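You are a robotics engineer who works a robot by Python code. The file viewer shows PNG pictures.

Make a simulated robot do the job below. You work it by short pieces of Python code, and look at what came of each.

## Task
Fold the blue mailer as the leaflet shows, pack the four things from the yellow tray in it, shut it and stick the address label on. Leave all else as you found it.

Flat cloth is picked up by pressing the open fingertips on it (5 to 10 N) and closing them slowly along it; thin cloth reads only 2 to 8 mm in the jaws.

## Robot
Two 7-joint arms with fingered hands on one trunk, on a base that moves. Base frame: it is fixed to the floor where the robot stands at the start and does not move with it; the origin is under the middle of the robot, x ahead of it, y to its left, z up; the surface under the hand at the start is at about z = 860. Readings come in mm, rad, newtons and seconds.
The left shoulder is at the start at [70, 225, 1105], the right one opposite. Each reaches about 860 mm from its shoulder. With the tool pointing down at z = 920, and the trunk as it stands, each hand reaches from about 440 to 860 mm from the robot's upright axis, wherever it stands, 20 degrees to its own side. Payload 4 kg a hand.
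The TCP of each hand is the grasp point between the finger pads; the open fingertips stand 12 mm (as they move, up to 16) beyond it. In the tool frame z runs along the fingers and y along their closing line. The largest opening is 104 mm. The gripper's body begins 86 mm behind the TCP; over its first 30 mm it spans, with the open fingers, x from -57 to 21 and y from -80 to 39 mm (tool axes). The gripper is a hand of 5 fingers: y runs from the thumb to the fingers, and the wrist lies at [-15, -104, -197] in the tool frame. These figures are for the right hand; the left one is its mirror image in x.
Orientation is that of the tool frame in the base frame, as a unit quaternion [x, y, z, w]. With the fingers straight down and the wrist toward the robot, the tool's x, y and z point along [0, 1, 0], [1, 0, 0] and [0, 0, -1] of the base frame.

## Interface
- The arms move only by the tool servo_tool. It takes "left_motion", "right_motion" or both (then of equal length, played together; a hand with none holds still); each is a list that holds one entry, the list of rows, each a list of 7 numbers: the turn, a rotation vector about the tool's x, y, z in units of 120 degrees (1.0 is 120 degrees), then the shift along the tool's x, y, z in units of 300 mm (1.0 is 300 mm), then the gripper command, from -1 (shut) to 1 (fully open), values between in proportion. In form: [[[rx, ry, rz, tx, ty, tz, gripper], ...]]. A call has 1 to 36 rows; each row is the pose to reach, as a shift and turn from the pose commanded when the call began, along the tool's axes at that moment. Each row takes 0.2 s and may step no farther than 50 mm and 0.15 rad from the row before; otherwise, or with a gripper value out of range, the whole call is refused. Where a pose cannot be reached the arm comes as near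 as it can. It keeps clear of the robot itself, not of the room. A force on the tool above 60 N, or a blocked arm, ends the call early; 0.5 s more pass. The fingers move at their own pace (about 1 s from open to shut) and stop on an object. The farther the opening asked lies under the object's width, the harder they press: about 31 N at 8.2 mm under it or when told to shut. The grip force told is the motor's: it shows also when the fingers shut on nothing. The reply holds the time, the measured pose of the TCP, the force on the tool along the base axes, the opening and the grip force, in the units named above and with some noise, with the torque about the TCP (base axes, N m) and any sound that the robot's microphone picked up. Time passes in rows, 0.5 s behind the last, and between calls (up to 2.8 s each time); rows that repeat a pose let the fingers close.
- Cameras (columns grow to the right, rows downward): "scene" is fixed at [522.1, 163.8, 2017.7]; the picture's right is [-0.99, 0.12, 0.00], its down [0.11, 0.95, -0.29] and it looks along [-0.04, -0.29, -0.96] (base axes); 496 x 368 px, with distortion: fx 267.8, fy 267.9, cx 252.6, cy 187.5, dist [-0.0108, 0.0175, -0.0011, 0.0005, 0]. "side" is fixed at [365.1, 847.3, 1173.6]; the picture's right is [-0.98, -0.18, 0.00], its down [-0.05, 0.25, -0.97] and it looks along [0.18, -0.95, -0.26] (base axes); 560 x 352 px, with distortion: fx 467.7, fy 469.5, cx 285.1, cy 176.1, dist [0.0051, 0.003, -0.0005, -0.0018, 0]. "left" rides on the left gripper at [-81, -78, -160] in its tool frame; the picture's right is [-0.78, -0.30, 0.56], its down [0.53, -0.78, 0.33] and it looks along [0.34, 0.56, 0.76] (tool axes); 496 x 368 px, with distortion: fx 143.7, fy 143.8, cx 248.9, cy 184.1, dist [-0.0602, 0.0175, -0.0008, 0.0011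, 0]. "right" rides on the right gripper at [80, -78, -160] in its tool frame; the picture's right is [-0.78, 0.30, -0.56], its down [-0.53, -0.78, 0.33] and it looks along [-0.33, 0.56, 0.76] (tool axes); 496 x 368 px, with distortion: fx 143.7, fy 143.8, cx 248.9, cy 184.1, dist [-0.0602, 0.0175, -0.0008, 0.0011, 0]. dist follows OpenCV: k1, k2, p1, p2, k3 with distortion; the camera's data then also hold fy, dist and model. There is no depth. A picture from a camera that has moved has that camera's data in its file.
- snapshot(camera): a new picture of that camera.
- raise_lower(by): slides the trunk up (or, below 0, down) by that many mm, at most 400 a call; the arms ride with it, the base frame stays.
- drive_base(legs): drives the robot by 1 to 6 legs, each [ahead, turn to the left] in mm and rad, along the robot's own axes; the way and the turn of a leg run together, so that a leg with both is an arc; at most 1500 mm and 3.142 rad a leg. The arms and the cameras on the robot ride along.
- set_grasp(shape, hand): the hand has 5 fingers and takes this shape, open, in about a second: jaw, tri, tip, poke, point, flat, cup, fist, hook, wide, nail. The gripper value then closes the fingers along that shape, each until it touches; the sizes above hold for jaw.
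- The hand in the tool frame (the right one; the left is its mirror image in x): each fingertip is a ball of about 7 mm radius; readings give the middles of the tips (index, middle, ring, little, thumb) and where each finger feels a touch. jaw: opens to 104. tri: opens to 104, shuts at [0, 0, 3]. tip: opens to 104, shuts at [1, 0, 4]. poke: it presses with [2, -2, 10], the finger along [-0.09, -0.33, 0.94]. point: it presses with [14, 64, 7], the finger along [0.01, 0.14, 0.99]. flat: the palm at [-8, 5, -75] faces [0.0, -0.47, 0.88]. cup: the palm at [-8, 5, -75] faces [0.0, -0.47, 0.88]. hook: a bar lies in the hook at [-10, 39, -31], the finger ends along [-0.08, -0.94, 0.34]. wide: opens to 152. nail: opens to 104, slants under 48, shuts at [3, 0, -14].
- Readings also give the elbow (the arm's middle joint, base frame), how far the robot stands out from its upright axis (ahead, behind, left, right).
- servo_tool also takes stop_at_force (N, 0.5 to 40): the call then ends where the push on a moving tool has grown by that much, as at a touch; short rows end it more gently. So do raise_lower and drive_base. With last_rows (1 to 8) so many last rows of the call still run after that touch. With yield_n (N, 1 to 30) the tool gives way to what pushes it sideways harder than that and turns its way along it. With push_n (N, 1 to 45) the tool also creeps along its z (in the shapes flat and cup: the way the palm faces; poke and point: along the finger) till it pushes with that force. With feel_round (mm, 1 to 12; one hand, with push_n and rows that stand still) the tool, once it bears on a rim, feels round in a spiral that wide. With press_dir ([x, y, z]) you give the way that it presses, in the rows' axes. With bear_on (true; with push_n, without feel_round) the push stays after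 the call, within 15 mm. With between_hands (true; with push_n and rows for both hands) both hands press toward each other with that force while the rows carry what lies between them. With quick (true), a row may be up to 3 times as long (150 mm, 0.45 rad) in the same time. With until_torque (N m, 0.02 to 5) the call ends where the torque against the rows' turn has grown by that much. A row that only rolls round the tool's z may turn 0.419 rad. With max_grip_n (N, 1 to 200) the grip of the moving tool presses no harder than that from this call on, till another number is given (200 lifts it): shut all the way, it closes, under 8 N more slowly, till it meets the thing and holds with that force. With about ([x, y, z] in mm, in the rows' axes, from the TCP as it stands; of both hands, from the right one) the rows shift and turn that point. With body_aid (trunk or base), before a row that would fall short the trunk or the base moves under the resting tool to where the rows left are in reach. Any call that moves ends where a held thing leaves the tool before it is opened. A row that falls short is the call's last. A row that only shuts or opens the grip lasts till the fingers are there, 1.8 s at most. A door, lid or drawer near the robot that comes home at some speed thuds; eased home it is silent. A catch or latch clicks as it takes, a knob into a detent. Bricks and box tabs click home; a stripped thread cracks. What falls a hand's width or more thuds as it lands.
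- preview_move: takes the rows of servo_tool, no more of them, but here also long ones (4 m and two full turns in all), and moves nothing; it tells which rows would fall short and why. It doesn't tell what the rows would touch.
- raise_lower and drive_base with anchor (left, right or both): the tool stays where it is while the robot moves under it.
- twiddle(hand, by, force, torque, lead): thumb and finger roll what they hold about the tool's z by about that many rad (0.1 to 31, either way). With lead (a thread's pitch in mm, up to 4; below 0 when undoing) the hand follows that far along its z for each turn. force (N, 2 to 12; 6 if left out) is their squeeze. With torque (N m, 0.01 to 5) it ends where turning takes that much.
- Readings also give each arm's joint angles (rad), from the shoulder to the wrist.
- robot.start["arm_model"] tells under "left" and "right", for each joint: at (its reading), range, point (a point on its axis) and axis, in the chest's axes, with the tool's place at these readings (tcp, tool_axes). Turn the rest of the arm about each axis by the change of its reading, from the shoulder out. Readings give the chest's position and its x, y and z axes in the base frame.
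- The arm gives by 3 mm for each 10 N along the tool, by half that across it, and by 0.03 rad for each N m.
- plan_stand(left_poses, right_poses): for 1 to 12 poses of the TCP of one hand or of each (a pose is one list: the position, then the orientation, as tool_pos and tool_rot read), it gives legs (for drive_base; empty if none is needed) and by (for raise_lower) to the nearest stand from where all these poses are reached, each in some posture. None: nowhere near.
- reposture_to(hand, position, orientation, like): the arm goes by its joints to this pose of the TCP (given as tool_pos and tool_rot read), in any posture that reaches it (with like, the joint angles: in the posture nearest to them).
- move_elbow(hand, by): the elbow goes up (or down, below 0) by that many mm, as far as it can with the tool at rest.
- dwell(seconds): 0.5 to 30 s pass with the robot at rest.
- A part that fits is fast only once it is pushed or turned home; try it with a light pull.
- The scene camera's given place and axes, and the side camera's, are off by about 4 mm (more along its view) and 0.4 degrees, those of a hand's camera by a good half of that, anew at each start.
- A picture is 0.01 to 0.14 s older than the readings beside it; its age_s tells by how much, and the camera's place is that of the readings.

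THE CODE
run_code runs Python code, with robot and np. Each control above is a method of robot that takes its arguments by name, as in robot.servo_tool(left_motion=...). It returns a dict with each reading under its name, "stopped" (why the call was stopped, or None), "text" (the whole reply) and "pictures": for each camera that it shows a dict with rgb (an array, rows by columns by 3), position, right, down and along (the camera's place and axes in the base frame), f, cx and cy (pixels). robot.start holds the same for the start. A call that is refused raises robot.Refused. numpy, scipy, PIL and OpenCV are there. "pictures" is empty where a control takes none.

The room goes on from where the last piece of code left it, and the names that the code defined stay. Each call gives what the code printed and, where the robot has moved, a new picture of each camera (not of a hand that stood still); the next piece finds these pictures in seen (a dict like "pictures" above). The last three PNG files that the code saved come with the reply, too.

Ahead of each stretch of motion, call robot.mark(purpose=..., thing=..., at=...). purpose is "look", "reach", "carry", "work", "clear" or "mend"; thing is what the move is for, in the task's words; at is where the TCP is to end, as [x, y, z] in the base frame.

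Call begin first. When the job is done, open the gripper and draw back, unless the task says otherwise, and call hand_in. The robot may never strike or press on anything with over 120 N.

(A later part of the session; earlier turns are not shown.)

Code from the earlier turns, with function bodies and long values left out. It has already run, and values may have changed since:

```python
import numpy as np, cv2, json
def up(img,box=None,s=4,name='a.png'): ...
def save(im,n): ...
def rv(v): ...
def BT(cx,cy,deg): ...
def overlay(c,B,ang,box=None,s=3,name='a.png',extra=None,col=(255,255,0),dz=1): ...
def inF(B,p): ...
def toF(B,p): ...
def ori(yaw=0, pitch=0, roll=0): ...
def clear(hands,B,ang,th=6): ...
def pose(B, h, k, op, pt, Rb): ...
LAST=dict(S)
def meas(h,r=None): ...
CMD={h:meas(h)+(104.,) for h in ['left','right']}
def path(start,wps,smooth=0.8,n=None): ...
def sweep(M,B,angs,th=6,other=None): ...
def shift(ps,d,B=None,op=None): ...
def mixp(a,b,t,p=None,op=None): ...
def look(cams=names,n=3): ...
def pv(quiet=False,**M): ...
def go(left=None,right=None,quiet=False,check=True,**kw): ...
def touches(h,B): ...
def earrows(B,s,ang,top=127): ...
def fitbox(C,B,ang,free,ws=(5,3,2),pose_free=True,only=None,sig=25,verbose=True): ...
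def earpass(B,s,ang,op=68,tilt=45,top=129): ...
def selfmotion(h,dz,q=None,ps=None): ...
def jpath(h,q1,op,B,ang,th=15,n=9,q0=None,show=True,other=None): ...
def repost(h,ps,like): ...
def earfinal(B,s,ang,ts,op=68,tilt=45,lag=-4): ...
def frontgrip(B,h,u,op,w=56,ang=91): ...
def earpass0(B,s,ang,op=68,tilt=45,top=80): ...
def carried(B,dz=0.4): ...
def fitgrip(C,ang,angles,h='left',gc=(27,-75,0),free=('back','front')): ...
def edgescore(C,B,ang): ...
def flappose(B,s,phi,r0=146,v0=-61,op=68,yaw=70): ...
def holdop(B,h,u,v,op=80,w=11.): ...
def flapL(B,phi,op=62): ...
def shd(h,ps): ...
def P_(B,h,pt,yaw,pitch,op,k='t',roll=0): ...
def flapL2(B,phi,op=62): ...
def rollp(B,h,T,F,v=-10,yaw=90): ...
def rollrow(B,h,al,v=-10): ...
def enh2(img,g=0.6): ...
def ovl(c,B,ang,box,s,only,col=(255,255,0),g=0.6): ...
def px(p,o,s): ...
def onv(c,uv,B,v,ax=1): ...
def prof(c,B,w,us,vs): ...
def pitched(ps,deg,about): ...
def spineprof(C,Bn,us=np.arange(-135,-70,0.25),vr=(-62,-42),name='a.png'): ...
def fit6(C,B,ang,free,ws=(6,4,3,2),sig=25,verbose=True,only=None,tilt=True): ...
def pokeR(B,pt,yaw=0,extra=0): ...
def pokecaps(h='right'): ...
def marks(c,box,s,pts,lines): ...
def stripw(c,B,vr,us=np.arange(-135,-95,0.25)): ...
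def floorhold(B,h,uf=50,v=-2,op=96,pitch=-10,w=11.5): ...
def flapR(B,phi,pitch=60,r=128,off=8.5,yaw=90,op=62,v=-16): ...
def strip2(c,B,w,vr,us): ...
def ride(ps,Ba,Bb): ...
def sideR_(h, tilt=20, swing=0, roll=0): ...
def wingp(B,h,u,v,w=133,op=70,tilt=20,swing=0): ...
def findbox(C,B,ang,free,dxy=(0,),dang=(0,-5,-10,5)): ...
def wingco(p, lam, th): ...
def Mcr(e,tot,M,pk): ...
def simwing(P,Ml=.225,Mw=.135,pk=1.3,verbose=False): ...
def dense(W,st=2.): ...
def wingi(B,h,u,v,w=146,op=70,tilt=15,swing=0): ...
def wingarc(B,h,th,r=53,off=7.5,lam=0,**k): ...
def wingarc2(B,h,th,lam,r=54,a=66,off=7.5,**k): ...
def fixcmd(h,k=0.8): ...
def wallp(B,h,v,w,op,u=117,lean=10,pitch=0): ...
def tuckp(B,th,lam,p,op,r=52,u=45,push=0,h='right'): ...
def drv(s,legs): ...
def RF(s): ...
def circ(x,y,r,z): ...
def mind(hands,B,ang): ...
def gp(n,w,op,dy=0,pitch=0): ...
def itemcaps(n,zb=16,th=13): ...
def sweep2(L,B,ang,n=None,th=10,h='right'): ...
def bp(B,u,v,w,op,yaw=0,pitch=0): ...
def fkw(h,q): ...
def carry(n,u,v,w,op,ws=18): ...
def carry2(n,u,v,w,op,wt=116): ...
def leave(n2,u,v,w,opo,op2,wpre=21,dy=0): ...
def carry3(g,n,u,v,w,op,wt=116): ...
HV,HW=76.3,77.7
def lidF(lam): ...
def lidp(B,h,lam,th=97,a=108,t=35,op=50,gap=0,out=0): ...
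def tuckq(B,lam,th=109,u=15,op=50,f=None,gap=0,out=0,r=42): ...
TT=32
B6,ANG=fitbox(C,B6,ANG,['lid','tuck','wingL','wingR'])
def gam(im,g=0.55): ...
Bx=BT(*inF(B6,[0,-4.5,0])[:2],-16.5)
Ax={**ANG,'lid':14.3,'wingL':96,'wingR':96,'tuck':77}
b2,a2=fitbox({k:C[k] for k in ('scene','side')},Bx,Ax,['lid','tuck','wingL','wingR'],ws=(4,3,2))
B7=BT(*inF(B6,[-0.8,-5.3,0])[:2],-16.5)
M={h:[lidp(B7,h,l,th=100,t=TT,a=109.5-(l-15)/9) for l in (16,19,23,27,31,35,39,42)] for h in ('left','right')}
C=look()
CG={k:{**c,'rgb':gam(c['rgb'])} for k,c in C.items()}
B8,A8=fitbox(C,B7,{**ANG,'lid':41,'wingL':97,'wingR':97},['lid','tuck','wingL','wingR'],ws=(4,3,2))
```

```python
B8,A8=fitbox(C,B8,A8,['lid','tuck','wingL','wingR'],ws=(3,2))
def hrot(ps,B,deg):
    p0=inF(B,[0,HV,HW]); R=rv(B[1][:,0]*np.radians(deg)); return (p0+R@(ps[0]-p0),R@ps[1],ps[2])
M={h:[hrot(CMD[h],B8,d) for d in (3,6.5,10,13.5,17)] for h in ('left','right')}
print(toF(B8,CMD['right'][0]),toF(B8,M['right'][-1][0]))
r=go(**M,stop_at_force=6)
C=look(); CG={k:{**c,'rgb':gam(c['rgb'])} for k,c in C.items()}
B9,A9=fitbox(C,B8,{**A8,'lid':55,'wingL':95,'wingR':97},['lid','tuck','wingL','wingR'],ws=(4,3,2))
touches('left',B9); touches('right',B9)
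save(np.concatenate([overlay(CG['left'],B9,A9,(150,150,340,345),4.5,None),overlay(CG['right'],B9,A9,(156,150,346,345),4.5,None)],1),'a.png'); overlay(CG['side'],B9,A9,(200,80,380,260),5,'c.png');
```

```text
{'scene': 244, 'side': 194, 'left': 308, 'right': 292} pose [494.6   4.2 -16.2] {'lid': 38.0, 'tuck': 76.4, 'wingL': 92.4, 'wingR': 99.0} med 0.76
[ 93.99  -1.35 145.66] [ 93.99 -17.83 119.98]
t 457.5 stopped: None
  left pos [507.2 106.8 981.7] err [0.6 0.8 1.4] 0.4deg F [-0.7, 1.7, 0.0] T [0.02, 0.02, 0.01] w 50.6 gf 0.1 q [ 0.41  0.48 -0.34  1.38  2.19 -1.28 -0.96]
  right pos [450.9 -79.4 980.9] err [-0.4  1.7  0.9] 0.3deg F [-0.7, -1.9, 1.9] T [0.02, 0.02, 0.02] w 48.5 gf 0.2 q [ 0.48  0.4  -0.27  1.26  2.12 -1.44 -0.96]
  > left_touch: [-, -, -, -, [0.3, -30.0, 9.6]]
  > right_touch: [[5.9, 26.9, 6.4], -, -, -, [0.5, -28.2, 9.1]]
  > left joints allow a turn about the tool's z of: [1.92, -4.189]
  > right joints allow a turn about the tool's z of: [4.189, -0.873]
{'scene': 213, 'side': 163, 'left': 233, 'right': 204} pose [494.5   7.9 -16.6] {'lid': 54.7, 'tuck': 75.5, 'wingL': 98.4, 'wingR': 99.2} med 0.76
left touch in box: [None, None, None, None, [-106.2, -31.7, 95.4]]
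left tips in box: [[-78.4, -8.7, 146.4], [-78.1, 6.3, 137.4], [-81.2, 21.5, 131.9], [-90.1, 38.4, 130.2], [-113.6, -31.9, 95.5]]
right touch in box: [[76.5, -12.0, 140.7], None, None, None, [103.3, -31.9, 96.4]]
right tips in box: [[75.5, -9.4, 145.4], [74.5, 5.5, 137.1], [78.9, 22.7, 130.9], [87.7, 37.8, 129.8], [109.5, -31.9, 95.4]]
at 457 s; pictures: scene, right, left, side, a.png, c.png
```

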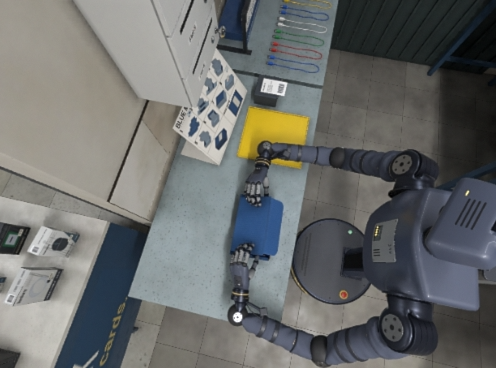

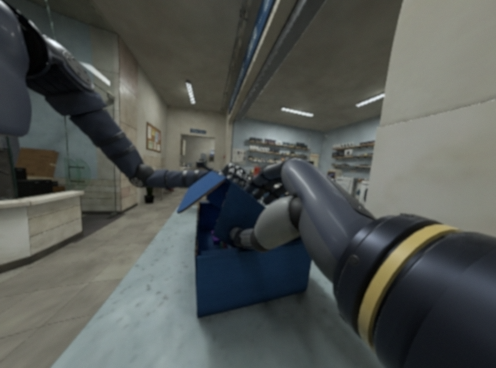

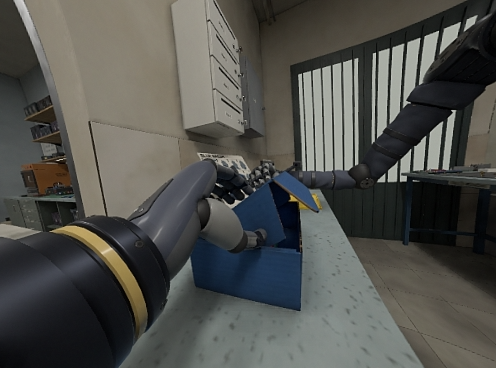

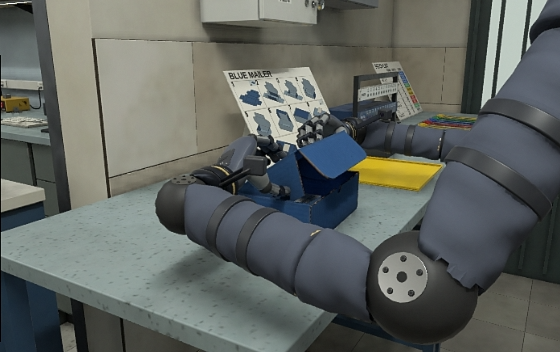

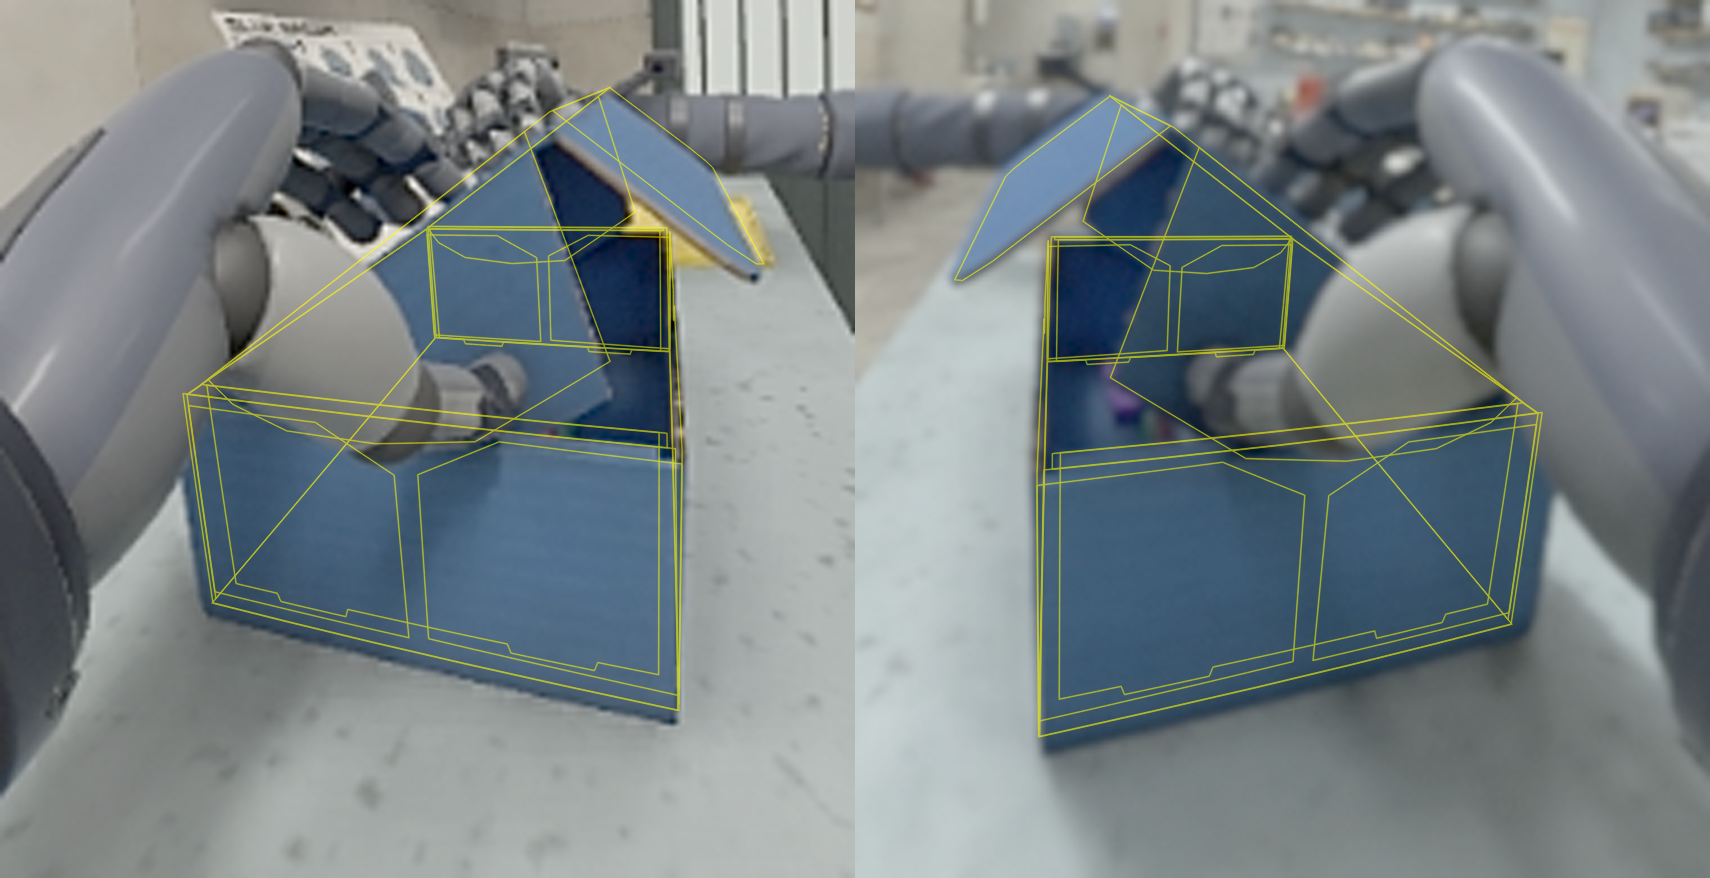

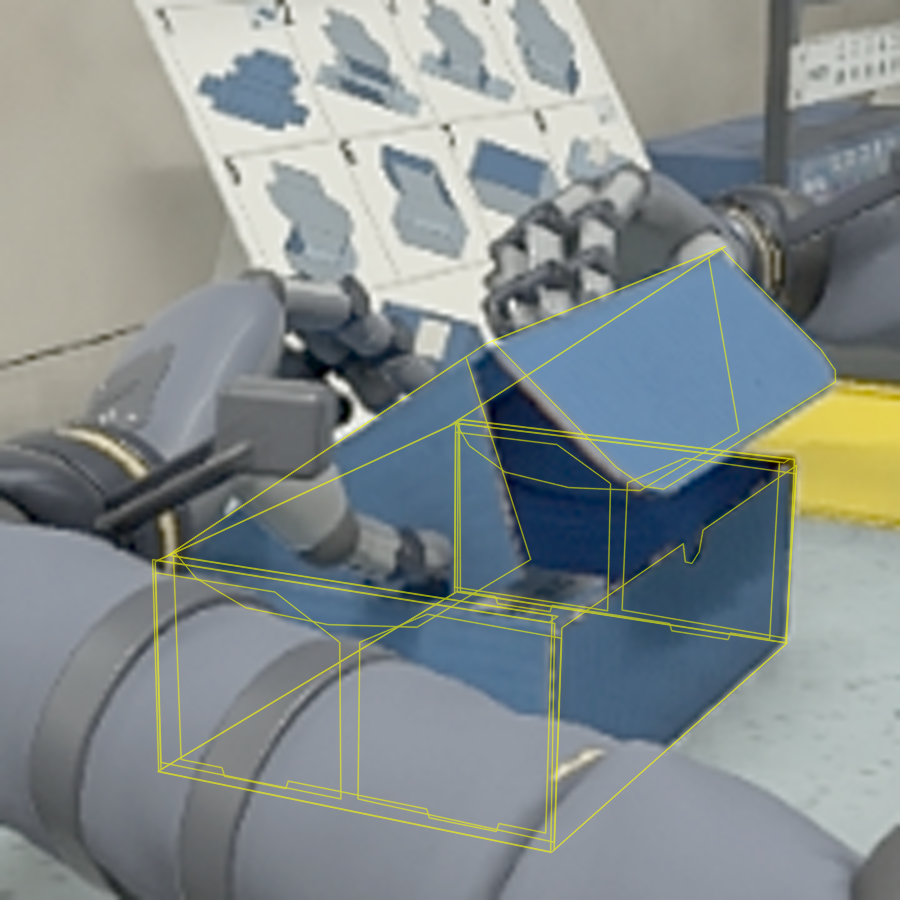

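```python
B9=BT(494.2,6.3,-16.45); A9={**A9,'lid':55,'wingL':89,'wingR':89,'tuck':76}
a_,n_=lidF(55)
c=CMD['right']; preT=tuckq(B9,55,out=36,gap=9)
k1=shift(c,np.array([30,0,0])+10*n_,B9)
k2=mixp(c,preT,0.3,p=inF(B9,[150,-70,140]),op=50)
k3=mixp(c,preT,0.7,p=inF(B9,[105,-118,158]),op=50)
k4=mixp(c,preT,0.97,p=toF(B9,preT[0])@B9[1].T+B9[0]+B9[1]@(np.array([14,0,0])+14*a_+6*n_),op=50)
PR=path(c,[(k1,14),(k2,24),(k3,24),(k4,24),(preT,10)],smooth=0.7)
land=[tuckq(B9,l,out=o_,gap=g_) for l,o_,g_ in ((55,31,3),(56.5,29,0),(58.5,28,0))]
sweep({'right':PR+land[:1]},B9,A9,th=9,other={'left':CMD['left']}) if False else None
sweep2(PR+land[:1],B9,A9,None,10); print(len(PR),[round(shd('right',p)) for p in PR])
print(clear({'left':CMD['left'],'right':land[-1]},B9,{**A9,'lid':58.5},10))
def bstop(B,gap,w=42,u=12,op=90,yaw=-90,p=15): return pose(B,'left',[-15.5,0,0],op,(u,77.5+gap,w),ori(yaw,p))
c=CMD['left']; bs=bstop(B9,9)
j1=shift(c,np.array([-26,4,0])+12*n_,B9)
j2=mixp(c,bs,0.5,p=inF(B9,[-118,50,140]),op=62)
j3=mixp(c,bs,0.9,p=inF(B9,[-40,108,118]),op=84)
j4=bstop(B9,14,w=75,u=6)
PL=path(c,[(j1,14),(j2,26),(j3,28),(j4,24),(bs,14)],smooth=0.7)
A58={**A9,'lid':58.5}
sweep({'left':PL},B9,A58,th=8,other=None); print(len(PL),[round(shd('left',p)) for p in PL])
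print([ [x for x in clear({'left':p,'right':land[-1]},B9,A58,15) if 'HANDS' in x] for p in PL])
push=[tuckq(B9,58.5,out=o_) for o_ in (20,10,0)]+[tuckq(B9,l) for l in (62,68)]
print(pv(right=PR+land+push),pv(left=PL+[bstop(B9,1)]))
```

```text
0 [101. -15. 121.] ['i2-lid -0', 't2-wingR -3', 't2-sideR 9', 't2-spineR 9', 't2-innerR 9']
1 [112. -13. 124.] ['i2-lid 3', 't2-wingR 8']
2 [124. -15. 128.] ['i2-lid 5', 'i2-wingR 7']
3 [132. -25. 131.] ['i2-lid 2', 'i2-wingR 2']
4 [138. -40. 134.] ['i2-lid -0', 'i2-wingR -0']
5 [144. -55. 137.] ['i2-lid 4', 'i2-wingR 4']
6 [146. -69. 140.] ['i2-lid 8']
7 [141. -80. 144.] ['i2-lid 9', 'i2-tuck 8']
8 [132. -89. 147.] ['m2-lid 10', 'i2-tuck 6']
9 [124. -98. 151.] ['m2-tuck 6']
10 [ 115. -107.  154.] ['m2-tuck 8']
12 [  89. -107.  163.] ['r2-tuck 9']
13 [ 70. -96. 168.] ['r2-lid 8', 'r2-tuck 8']
14 [ 51. -83. 174.] ['m2-lid 7', 'm2-tuck 7']
17 [ 18. -63. 170.] ['m2-lid 10']
18 [ 15. -61. 167.] ['m2-lid 9']
19 [ 15. -61. 159.] ['m2-lid 3', 't2-tuck 8']
19 [542, 545, 539, 512, 475, 437, 399, 361, 323, 287, 254, 229, 221, 229, 247, 270, 286, 295, 300]
['l.m2-lid 5', 'l.t2-wingL -5', 'l.t2-sideL 8', 'l.t2-spineL 8', 'l.t2-innerL 8', 'r.m2-lid -0', 'r.t2-tuck 4']
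0 ['l.m2-lid 8', 'l.t2-wingL 1']
16 [518, 521, 526, 531, 536, 541, 548, 556, 566, 575, 580, 584, 587, 589, 591, 592]
[[], [], [], [], [], [], [], [], [], [], [], [], [], [], [], []]
27 rows; ['right hand would fall short: row 12, 13, 14, 15, 16, 17 (row 12: joint 4 at its end (1 is at the shoulder); short by 5.0 mm and 0.052 rad; another posture of the arm reaches the last pose; with body_aid the robot looks for a place from which the rows are in reach)']
17 rows; ['every row is in reach']
False True
at 457 s; pictures: scene, side
```

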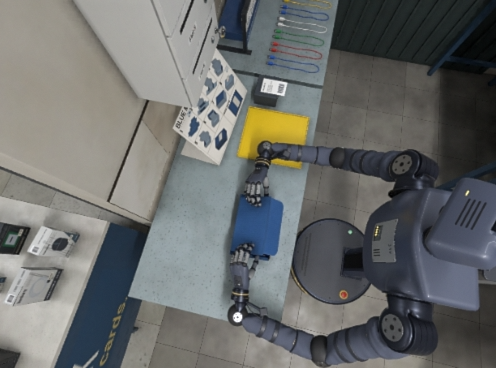

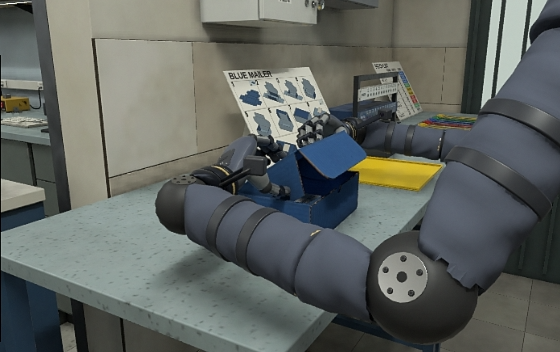

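```python
c=CMD['right']
def lpt(s,a,n,lam=55): A_,N_=lidF(lam); return inF(B9,np.array([s,HV,HW])+a*A_+n*N_)
def lco(p,B=B9,lam=55): A_,N_=lidF(lam); q=toF(B,p)-[0,HV,HW]; return np.array([q[0],q@A_,q@N_])
print(lco(c[0]),lco(preT[0]))
k1=shift(c,np.array([20,0,0])+14*n_,B9)
k2=mixp(c,preT,0.2,p=lpt(118,106,48),op=50)
k3=mixp(c,preT,0.62,p=lpt(62,128,62),op=50)
k4=mixp(c,preT,0.97,p=lpt(16,166,42),op=50)
PR=path(c,[(k1,13),(k2,22),(k3,24),(k4,24),(preT,15)],smooth=0.7)
sweep2(PR+land[:1],B9,A9,None,10); print(len(PR),[round(shd('right',p)) for p in PR])
print([ [x for x in clear({'right':p,'left':CMD['left']},B9,A9,15) if 'HANDS' in x] for p in PR])
print(pv(right=PR+land+push))
```

```text
[ 95.97 100.21 -18.54] [ 15.   164.02  -5.88]
0 [100. -15. 123.] ['i2-lid 1', 't2-wingR -4', 't2-spineR 10']
1 [109. -11. 128.] ['i2-lid 8', 't2-wingR 5']
18 [ 15. -61. 167.] ['m2-lid 9']
19 [ 15. -61. 159.] ['m2-lid 3', 't2-tuck 8']
19 [542, 543, 534, 513, 488, 459, 429, 400, 374, 352, 332, 316, 306, 304, 307, 306, 303, 301, 300]
[[], [], [], [], [], [], [], [], [], [], [], [], [], [], [], [], [], [], []]
27 rows; ['every row is in reach']
True
at 457 s; pictures: scene, side
```

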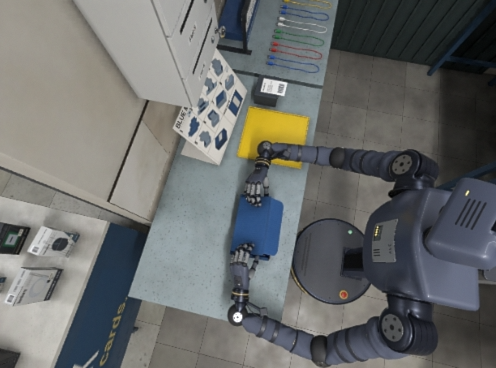

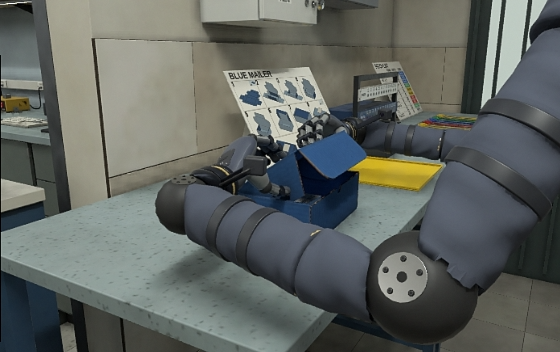

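```python
def about(ps,loc,axis,deg):
    p0=ps[0]+ps[1]@np.asarray(loc,float); R=rv(np.asarray(axis,float)*np.radians(deg)); return (p0+R@(ps[0]-p0),R@ps[1],ps[2])
cL=CMD['left']; ax=B9[1]@a_
cand=[about(cL,[-6,32,3.7],ax,s*11) for s in (1,-1)]
th_=[lco(p[0]+p[1]@[0,-34,3]) for p in cand]; print(th_,lco(cL[0]+cL[1]@[0,-34,3]))
sg=1 if th_[0][0]<th_[1][0] else -1
PLe=[shift(about(cL,[-6,32,3.7],ax,sg*d),-1.0*n_,B9) for d in (4.5,9,11)]
robot.mark(purpose='reach',thing="mailer's tuck",at=preT[0].tolist())
r=go(left=PLe,right=PR)
C=look(); CG={k:{**c,'rgb':gam(c['rgb'])} for k,c in C.items()}
B10,A10=fitbox(C,B9,A9,['lid','tuck'],ws=(4,3,2))
touches('left',B10); touches('right',B10)
overlay(CG['right'],B10,A10,(80,130,346,345),4,'a.png'); overlay(CG['side'],B10,A10,(200,80,380,260),5,'c.png');
```

```text
[array([-103.52,   98.19,  -54.31]), array([-124.5 ,   98.19,  -40.7 ])] [-114.66   98.19  -48.52]
t 461.7 stopped: None
  left pos [511.3 110.6 983.7] err [1.6 1.  0.7] 0.2deg F [0.9, -0.6, 0.5] T [-0.01, -0.01, 0.03] w 50.2 gf 0.0 q [ 0.53  0.52 -0.42  1.36  2.11 -1.36 -0.88]
  right pos [ 431.5   10.4 1028.1] err [0.5 1.1 1.1] 0.2deg F [0.2, 0.0, 1.1] T [0.02, -0.02, -0.01] w 49.1 gf 0.0 q [ 0.71  0.26 -1.02  2.3  -0.06 -1.92  1.  ]
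  > left_touch: [[-5.4, 27.9, 8.1], -, -, -, -]
  > left joints allow a turn about the tool's z of: [1.047, -4.189]
  > right joints allow a turn about the tool's z of: [0.349, -4.712]
{'scene': 196, 'side': 119, 'left': 295, 'right': 190} pose [496.3   9.6 -15.9] {'lid': 55.5, 'tuck': 74.5} med 0.66
left touch in box: [[-76.4, -10.7, 139.4], None, None, None, None]
left tips in box: [[-76.9, -8.5, 144.9], [-76.2, 6.4, 135.9], [-78.4, 22.0, 130.8], [-85.3, 39.9, 130.4], [-121.0, -26.6, 101.3]]
right tips in box: [[11.2, -30.5, 173.2], [28.4, -29.7, 173.0], [46.2, -31.0, 178.5], [59.7, -33.4, 189.4], [16.4, -93.2, 156.3]]
at 462 s; pictures: scene, right, left, side, a.png, c.png
```

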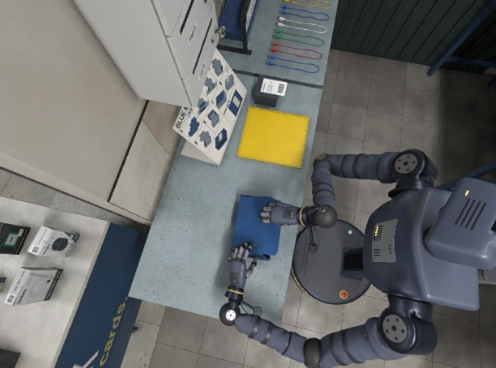

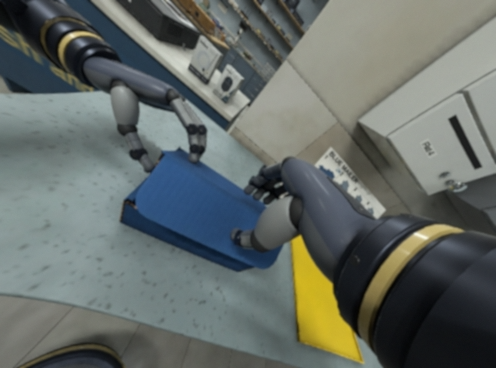

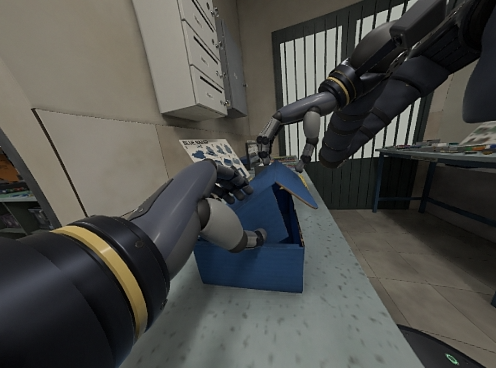

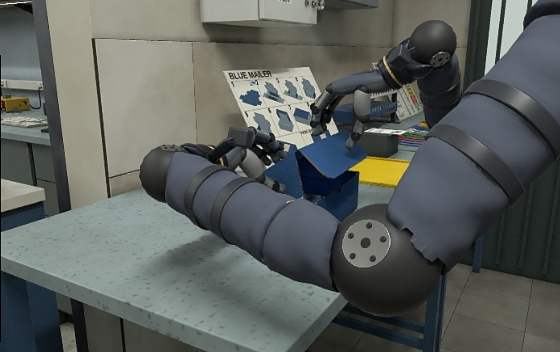

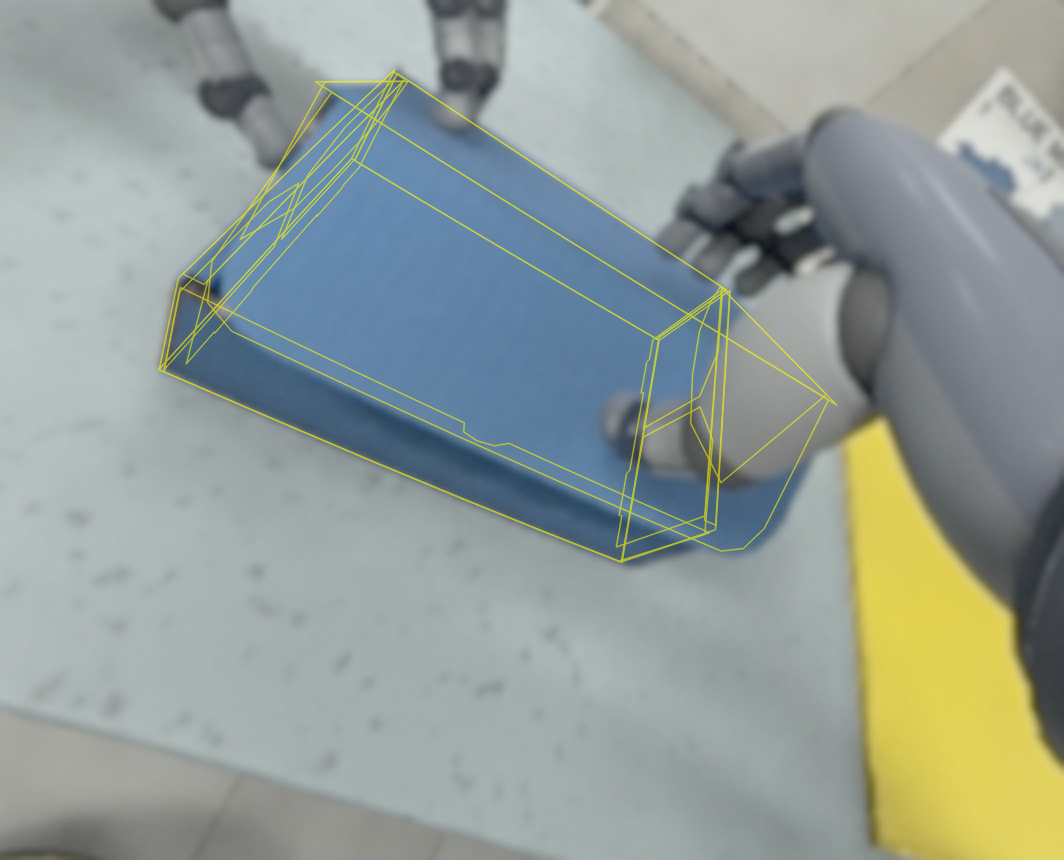

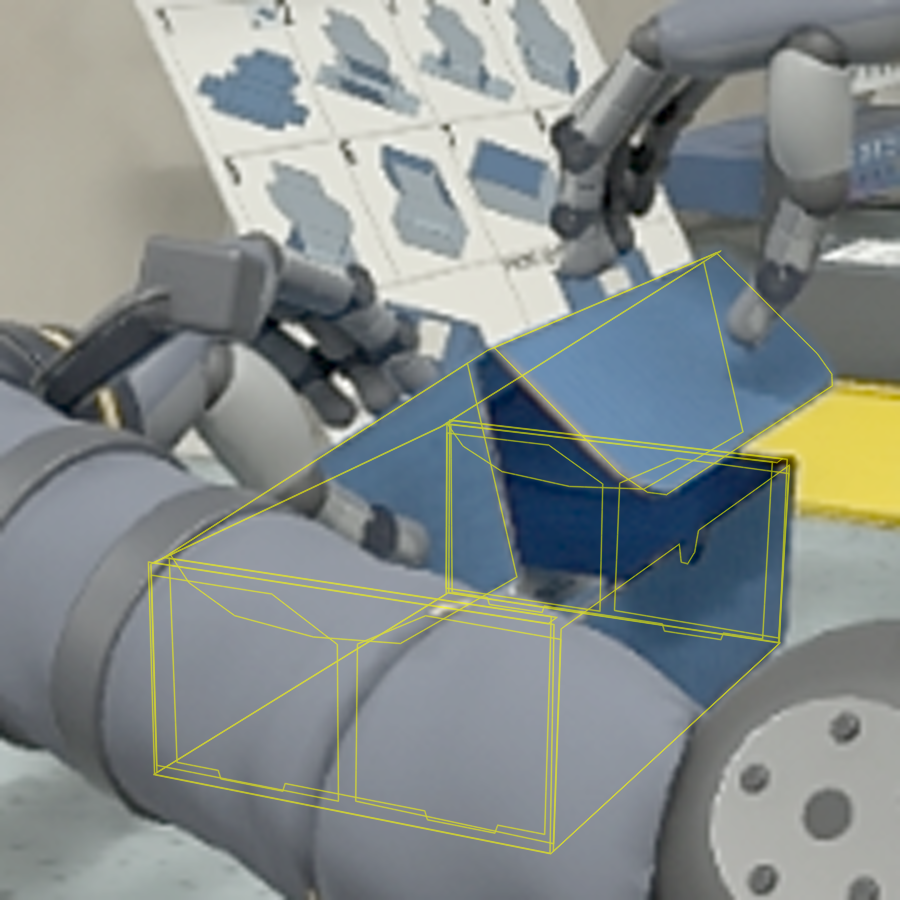

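```python
B10=BT(495.3,7.5,-16.2); fixcmd('right',0.8); fixcmd('left',0.8)
land=[tuckq(B10,l,out=o_,gap=g_) for l,o_,g_ in ((55,32,4),(56.5,30,0),(58,29.5,0))]
c=CMD['left']; bs=bstop(B10,7)
j1=shift(c,np.array([-20,4,0])+14*n_,B10)
j2=mixp(c,bs,0.5,p=inF(B10,[-118,50,142]),op=62)
j3=mixp(c,bs,0.9,p=inF(B10,[-40,108,118]),op=84)
j4=bstop(B10,14,w=75,u=6)
PL=[c,c]+path(c,[(j1,14),(j2,26),(j3,28),(j4,24),(bs,14)],smooth=0.7)
A58={**A10,'lid':58}
sweep({'left':PL[2:]},B10,A58,th=8)
robot.mark(purpose='reach',thing="mailer's back wall (to steady it)",at=bs[0].tolist())
r=go(left=PL,right=land)
C=look(); CG={k:{**c,'rgb':gam(c['rgb'])} for k,c in C.items()}
B11,A11=fitbox(C,B10,A58,['lid','tuck'],ws=(4,3,2))
touches('left',B11); touches('right',B11)
overlay(CG['left'],B11,A11,(150,120,400,345),4,'a.png'); overlay(CG['side'],B11,A11,(200,80,380,260),5,'c.png');
```

```text
0 ['l.m2-lid 7']
15 ['l.t0-back 7', 'l.t0-lid 7']
t 465.7 stopped: None
  left pos [585.7 -32.2 902.2] err [-2.3 -0.3  0.2] 0.4deg F [0.6, 0.6, -0.7] T [-0.01, -0.01, 0.01] w 89.5 gf 0.1 q [ 0.95  0.19 -0.81  0.94  1.55 -1.2  -1.19]
  right pos [ 428.2   10.2 1008.1] err [-0.3 -1.1 -0.5] 0.3deg F [1.6, 0.4, 0.6] T [-0.02, -0.04, 0.03] w 49.7 gf 0.1 q [ 0.65  0.3  -1.09  2.31 -0.16 -1.84  1.03]
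  > right_touch: [[6.6, 26.8, 8.3], [-11.3, 27.5, 8.8], -, -, -]
  > left joints allow a turn about the tool's z of: [0.524, -1.92]
  > right joints allow a turn about the tool's z of: [0.524, -4.887]
{'scene': 234, 'side': 237, 'left': 101, 'right': 206} pose [496.9   8.5 -16.2] {'lid': 57.3, 'tuck': 70.5} med 0.5
left tips in box: [[65.3, 89.6, 51.7], [66.1, 106.9, 51.6], [66.0, 123.7, 55.9], [60.3, 139.3, 70.9], [-36.4, 96.7, 25.9]]
right touch in box: [[10.9, -38.5, 149.6], [28.7, -37.6, 149.3], None, None, None]
right tips in box: [[11.4, -34.9, 154.9], [28.7, -34.9, 155.3], [46.4, -35.1, 160.1], [59.9, -37.9, 170.9], [17.4, -96.4, 134.6]]
at 466 s; pictures: scene, right, left, side, a.png, c.png
```

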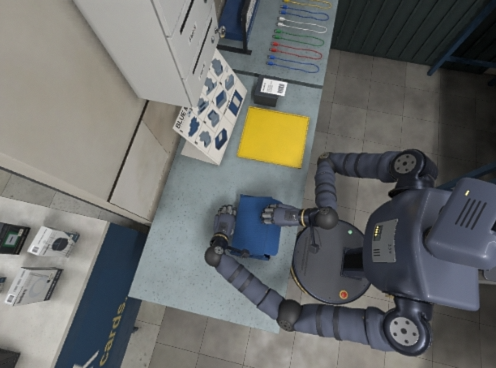

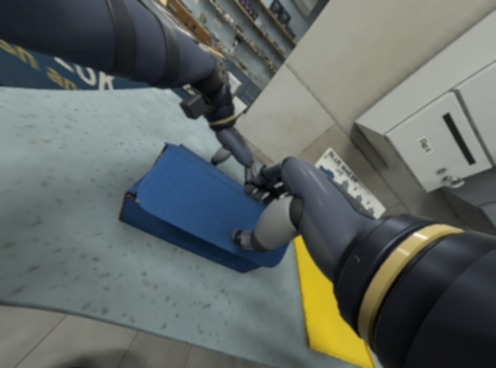

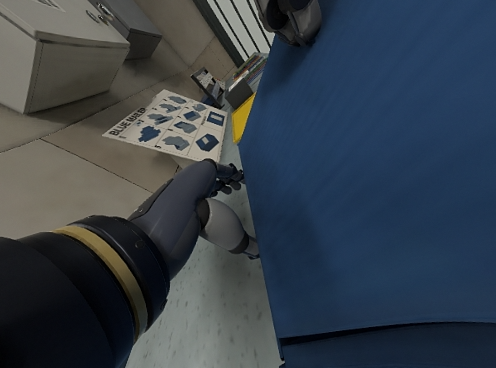

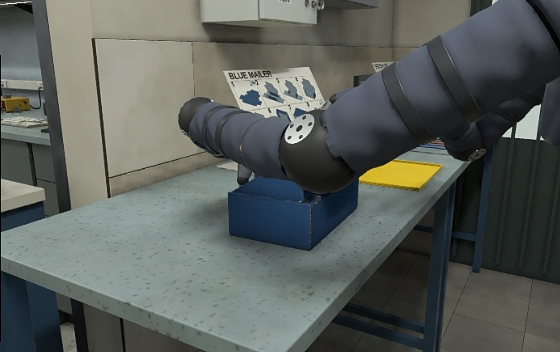

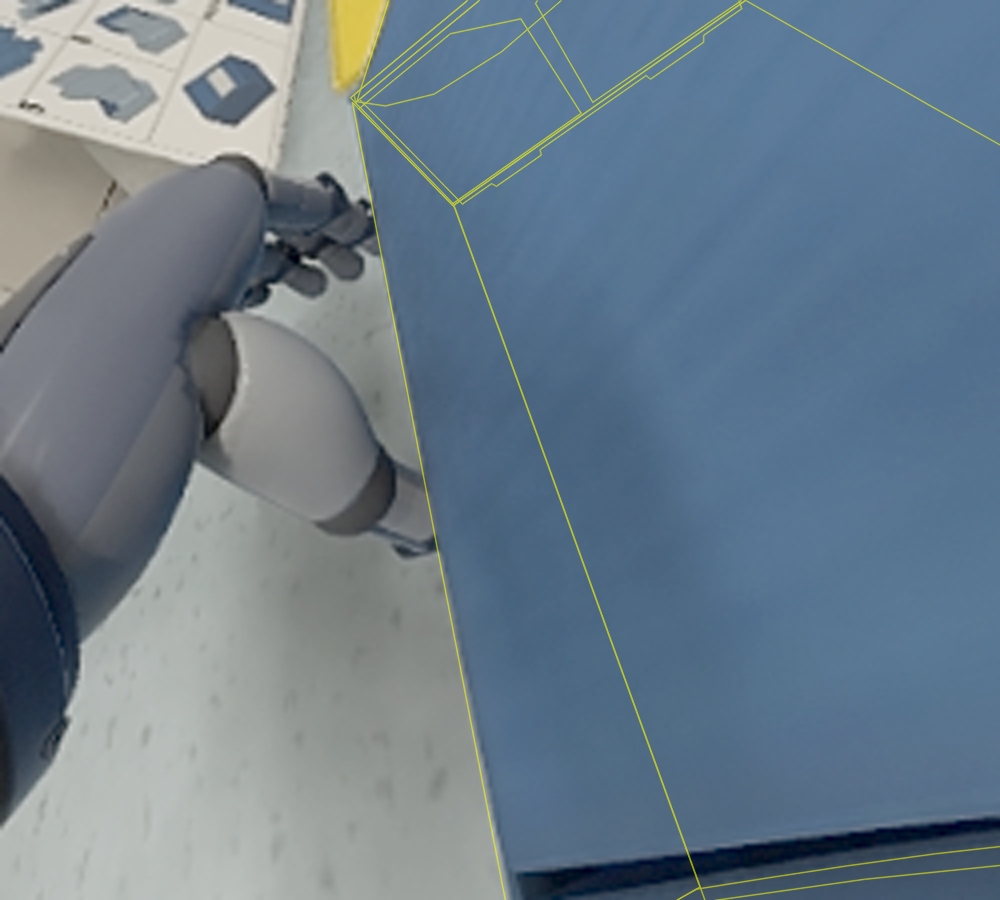

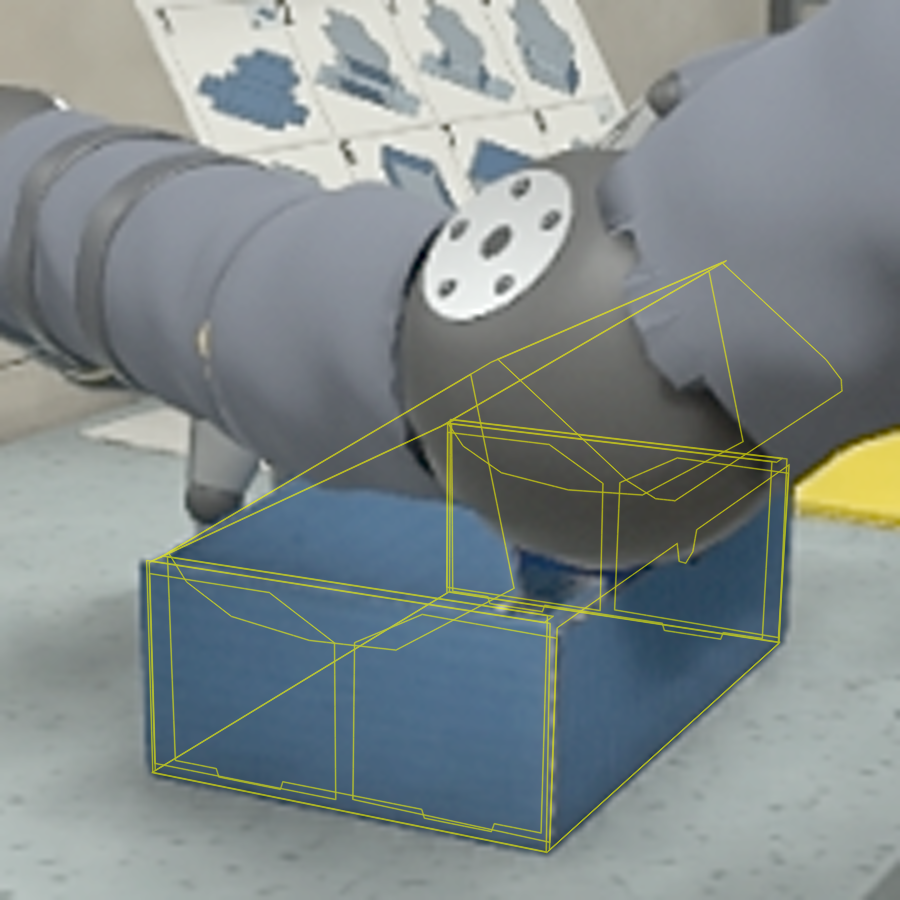

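```python
B11=BT(496.4,8.0,-16.2); fixcmd('left',0.9); fixcmd('right',0.7)
Lb=[shift(CMD['left'],[0,-d,0],B11) for d in (2,3.2)]
push=[tuckq(B11,58.5,out=o_) for o_ in (26,21,16,11,6,2,0)]
robot.mark(purpose='work',thing='tuck in behind the front wall',at=tuckq(B11,67)[0].tolist())
r=go(left=Lb,right=push)
C=look(); CG={k:{**c,'rgb':gam(c['rgb'])} for k,c in C.items()}
B12,A12=fitbox(C,B11,{**A11,'lid':58.5,'tuck':106},['lid','tuck'],ws=(4,3,2))
touches('left',B12); touches('right',B12)
overlay(CG['right'],B12,A12,(80,130,346,345),4,'a.png'); up(CG['right']['rgb'],(90,150,300,300),5,'b.png'); overlay(CG['side'],B12,A12,(250,150,380,260),7,'c.png');
```

```text
t 467.4 stopped: None
  left pos [584.8 -30.6 901.5] err [ 1.9  0.7 -0.7] 0.2deg F [0.7, -0.1, 0.1] T [0.05, 0.06, 0.02] w 89.5 gf 0.0 q [ 0.95  0.2  -0.81  0.96  1.55 -1.2  -1.18]
  right pos [451.5   7.4 992.3] err [-1.7  2.5  0.4] 0.3deg F [-2.5, 0.9, 2.7] T [0.0, -0.01, 0.01] w 51.1 gf 0.0 q [ 0.65  0.31 -1.08  2.22 -0.16 -1.73  1.04]
  > left_touch: [[-14.8, 48.7, -21.7], -, -, -, [-12.7, -44.4, -48.8]]
  > right_touch: [[6.1, 27.9, 8.1], [-11.1, 27.0, 8.2], -, -, [-0.4, -29.7, 7.2]]
  > left joints allow a turn about the tool's z of: [0.524, -1.745]
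  > right joints allow a turn about the tool's z of: [0.698, -4.712]
{'scene': 223, 'side': 228, 'left': 122, 'right': 246} pose [500.9   5.5 -17.2] {'lid': 59.0, 'tuck': 95.9} med 0.73
left touch in box: [[51.4, 76.6, 75.1], None, None, None, [-45.6, 77.3, 77.2]]
left tips in box: [[60.9, 84.9, 50.9], [61.4, 102.2, 50.8], [60.9, 119.0, 55.1], [54.9, 134.5, 70.1], [-40.9, 89.8, 25.3]]
right touch in box: [[6.3, -18.9, 134.7], [23.5, -19.4, 134.2], None, None, [13.6, -73.0, 115.0]]
right tips in box: [[6.3, -16.4, 139.5], [23.6, -16.1, 139.8], [41.3, -16.2, 144.6], [54.9, -18.9, 155.3], [12.7, -78.9, 117.8]]
at 468 s; pictures: scene, right, side, a.png, b.png, c.png
```

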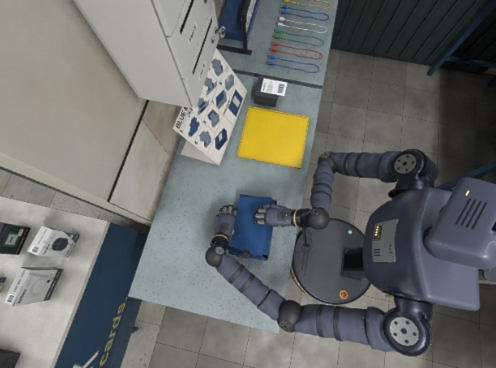

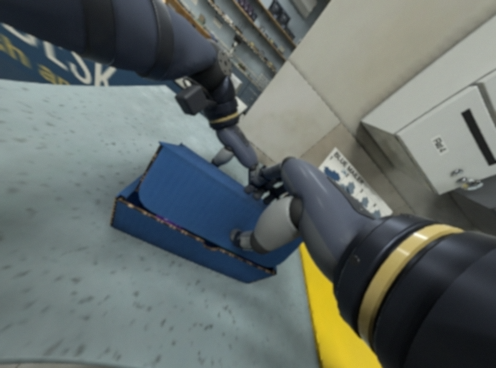

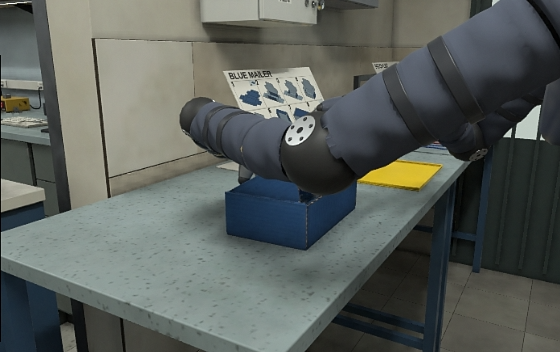

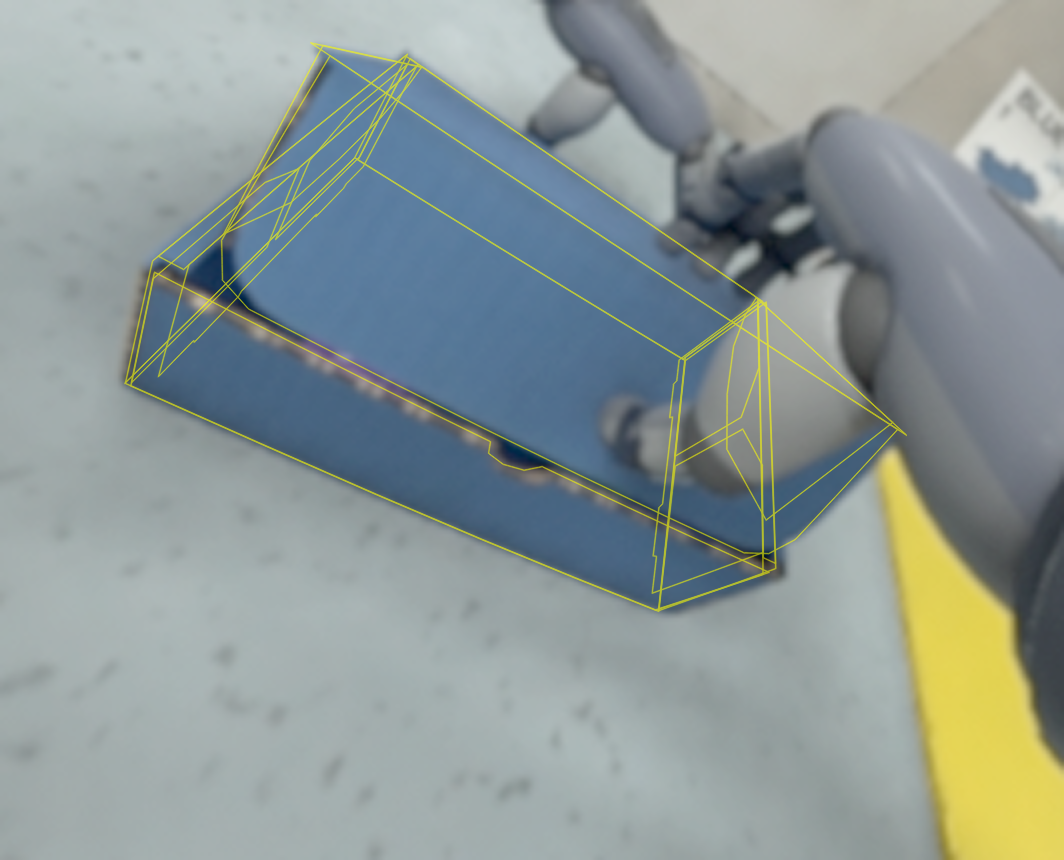

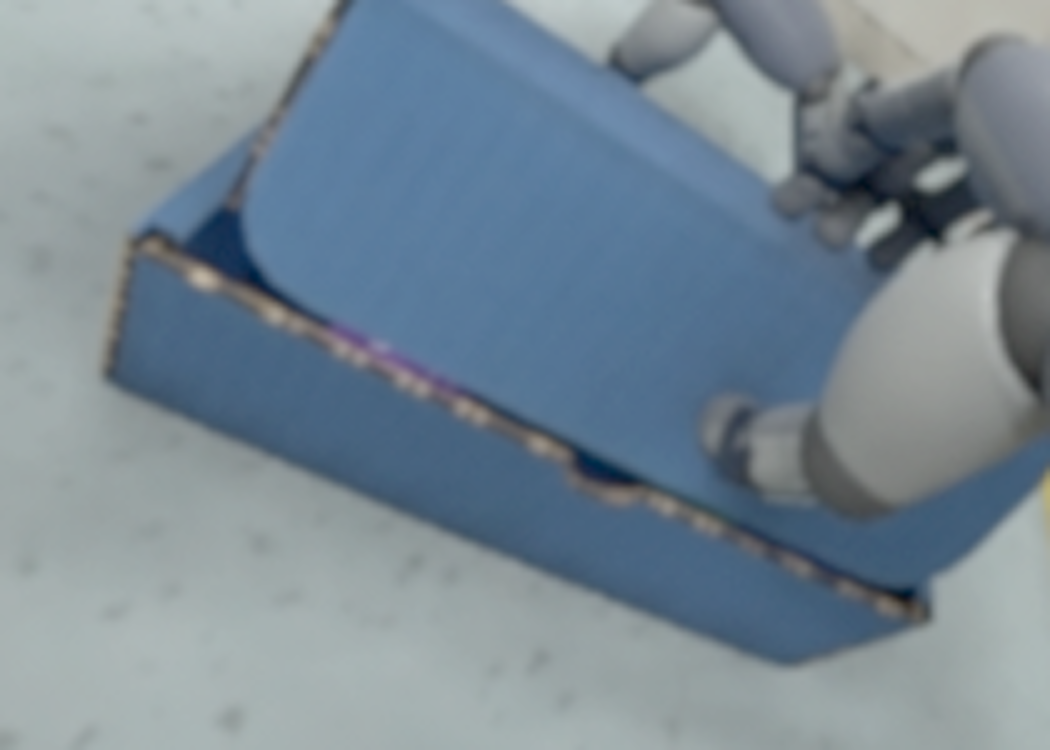

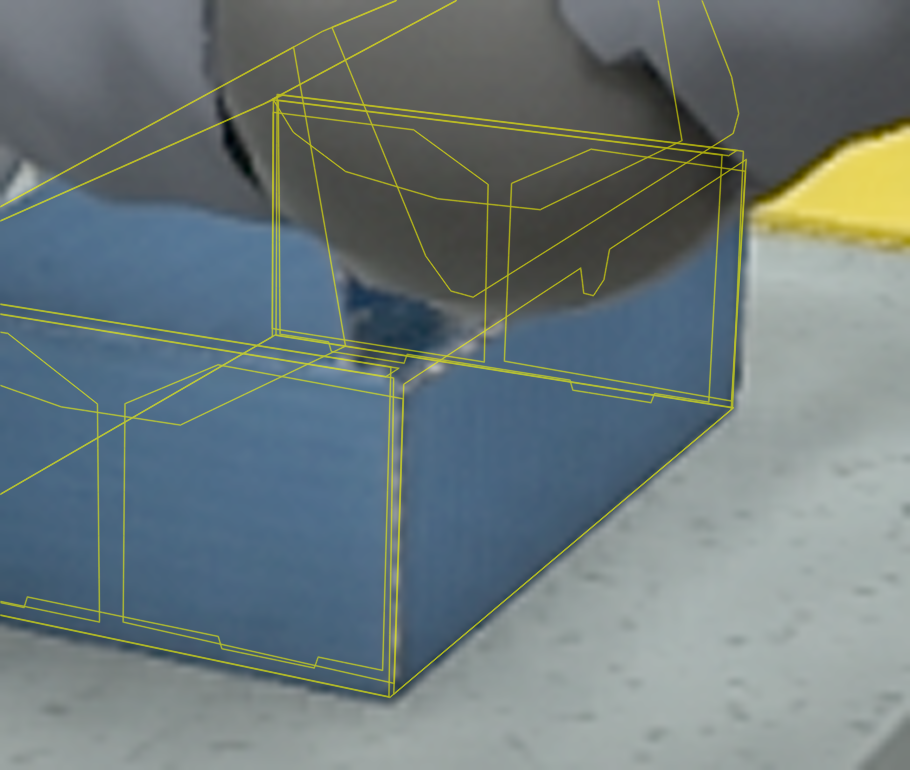

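```python
a_,n_=lidF(59.8); c=CMD['right']
r=go(right=[shift(c,-d*a_+0.3*n_,B12) for d in (4,8,11,12.5)])
def tuckstate(B):
    p,R=meas('right'); t=LAST.get('right_touch'); t=json.loads(t.replace(', -,',', null,').replace(', -,',', null,').replace('[-,','[null,').replace(', -]',', null]')) if isinstance(t,str) else t
    T=[None if not isinstance(x,(list,np.ndarray)) else toF(B,p+R@np.array(x)) for x in t]
    f=[x for x in T[:3] if x is not None]; 
    if not f or T[4] is None: print('no touch',T); return
    f=np.mean(f,0); be=np.degrees(np.arctan2(f[2]-HW,HV-f[1]))-0.6; E=np.array([HV-150.5*np.cos(np.radians(be)),HW+150.5*np.sin(np.radians(be))]); d=T[4][1:]-E
    ph=np.degrees(np.arctan2(-d[0],-d[1]))-1.5; tip_=E+71*np.array([-np.sin(np.radians(ph)),-np.cos(np.radians(ph))])
    print('beta %.1f theta %.1f r %.1f tip'%(be,90+be-ph,np.linalg.norm(d)),tip_.round(1))
C=look(); CG={k:{**c,'rgb':gam(c['rgb'])} for k,c in C.items()}
B13,A13=fitbox(C,B12,{**A12,'lid':59.8,'tuck':108},['lid','tuck'],ws=(4,3,2))
touches('left',B13); touches('right',B13); tuckstate(B13)
overlay(CG['right'],B13,A13,(80,130,346,345),4,'a.png'); up(CG['right']['rgb'],(90,150,300,300),5,'b.png')
```

```text
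t 468.9 stopped: None
  left pos [584.7 -30.9 902. ] err [ 1.8  0.4 -0.2] 0.2deg F [2.1, -1.2, 0.2] T [0.04, 0.07, 0.01] w 90.2 gf 0.0 q [ 0.95  0.2  -0.81  0.96  1.55 -1.2  -1.18]
  right pos [462.3   3.3 986.4] err [-1.4  1.6  0.5] 0.2deg F [-3.7, 0.8, 2.1] T [0.03, 0.04, 0.02] w 49.4 gf 0.0 q [ 0.65  0.32 -1.07  2.18 -0.15 -1.69  1.04]
  > left_touch: [[-14.3, 48.3, -20.3], -, -, -, [-12.9, -44.1, -48.8]]
  > right_touch: [[6.2, 25.8, 7.6], -, -, -, [0.0, -27.1, 5.0]]
  > right joints allow a turn about the tool's z of: [0.698, -4.712]
{'scene': 297, 'side': 218, 'left': 125, 'right': 261} pose [500.1   5.8 -17.2] {'lid': 60.0, 'tuck': 114.0} med 0.81
left touch in box: [[51.6, 78.1, 74.1], None, None, None, [-45.0, 78.0, 77.7]]
left tips in box: [[61.2, 85.8, 51.4], [61.7, 103.1, 51.3], [61.2, 119.9, 55.6], [55.2, 135.4, 70.6], [-40.6, 90.7, 25.8]]
right touch in box: [[6.9, -8.6, 128.4], None, None, None, [14.0, -58.9, 112.2]]
right tips in box: [[6.8, -5.3, 134.9], [25.1, -4.3, 133.9], [42.0, -3.7, 138.6], [55.6, -6.3, 149.4], [13.8, -64.8, 112.3]]
beta 30.2 theta 114.5 r 41.6 tip [-60.8  82.8]
at 469 s; pictures: scene, right, side, a.png, b.png
```

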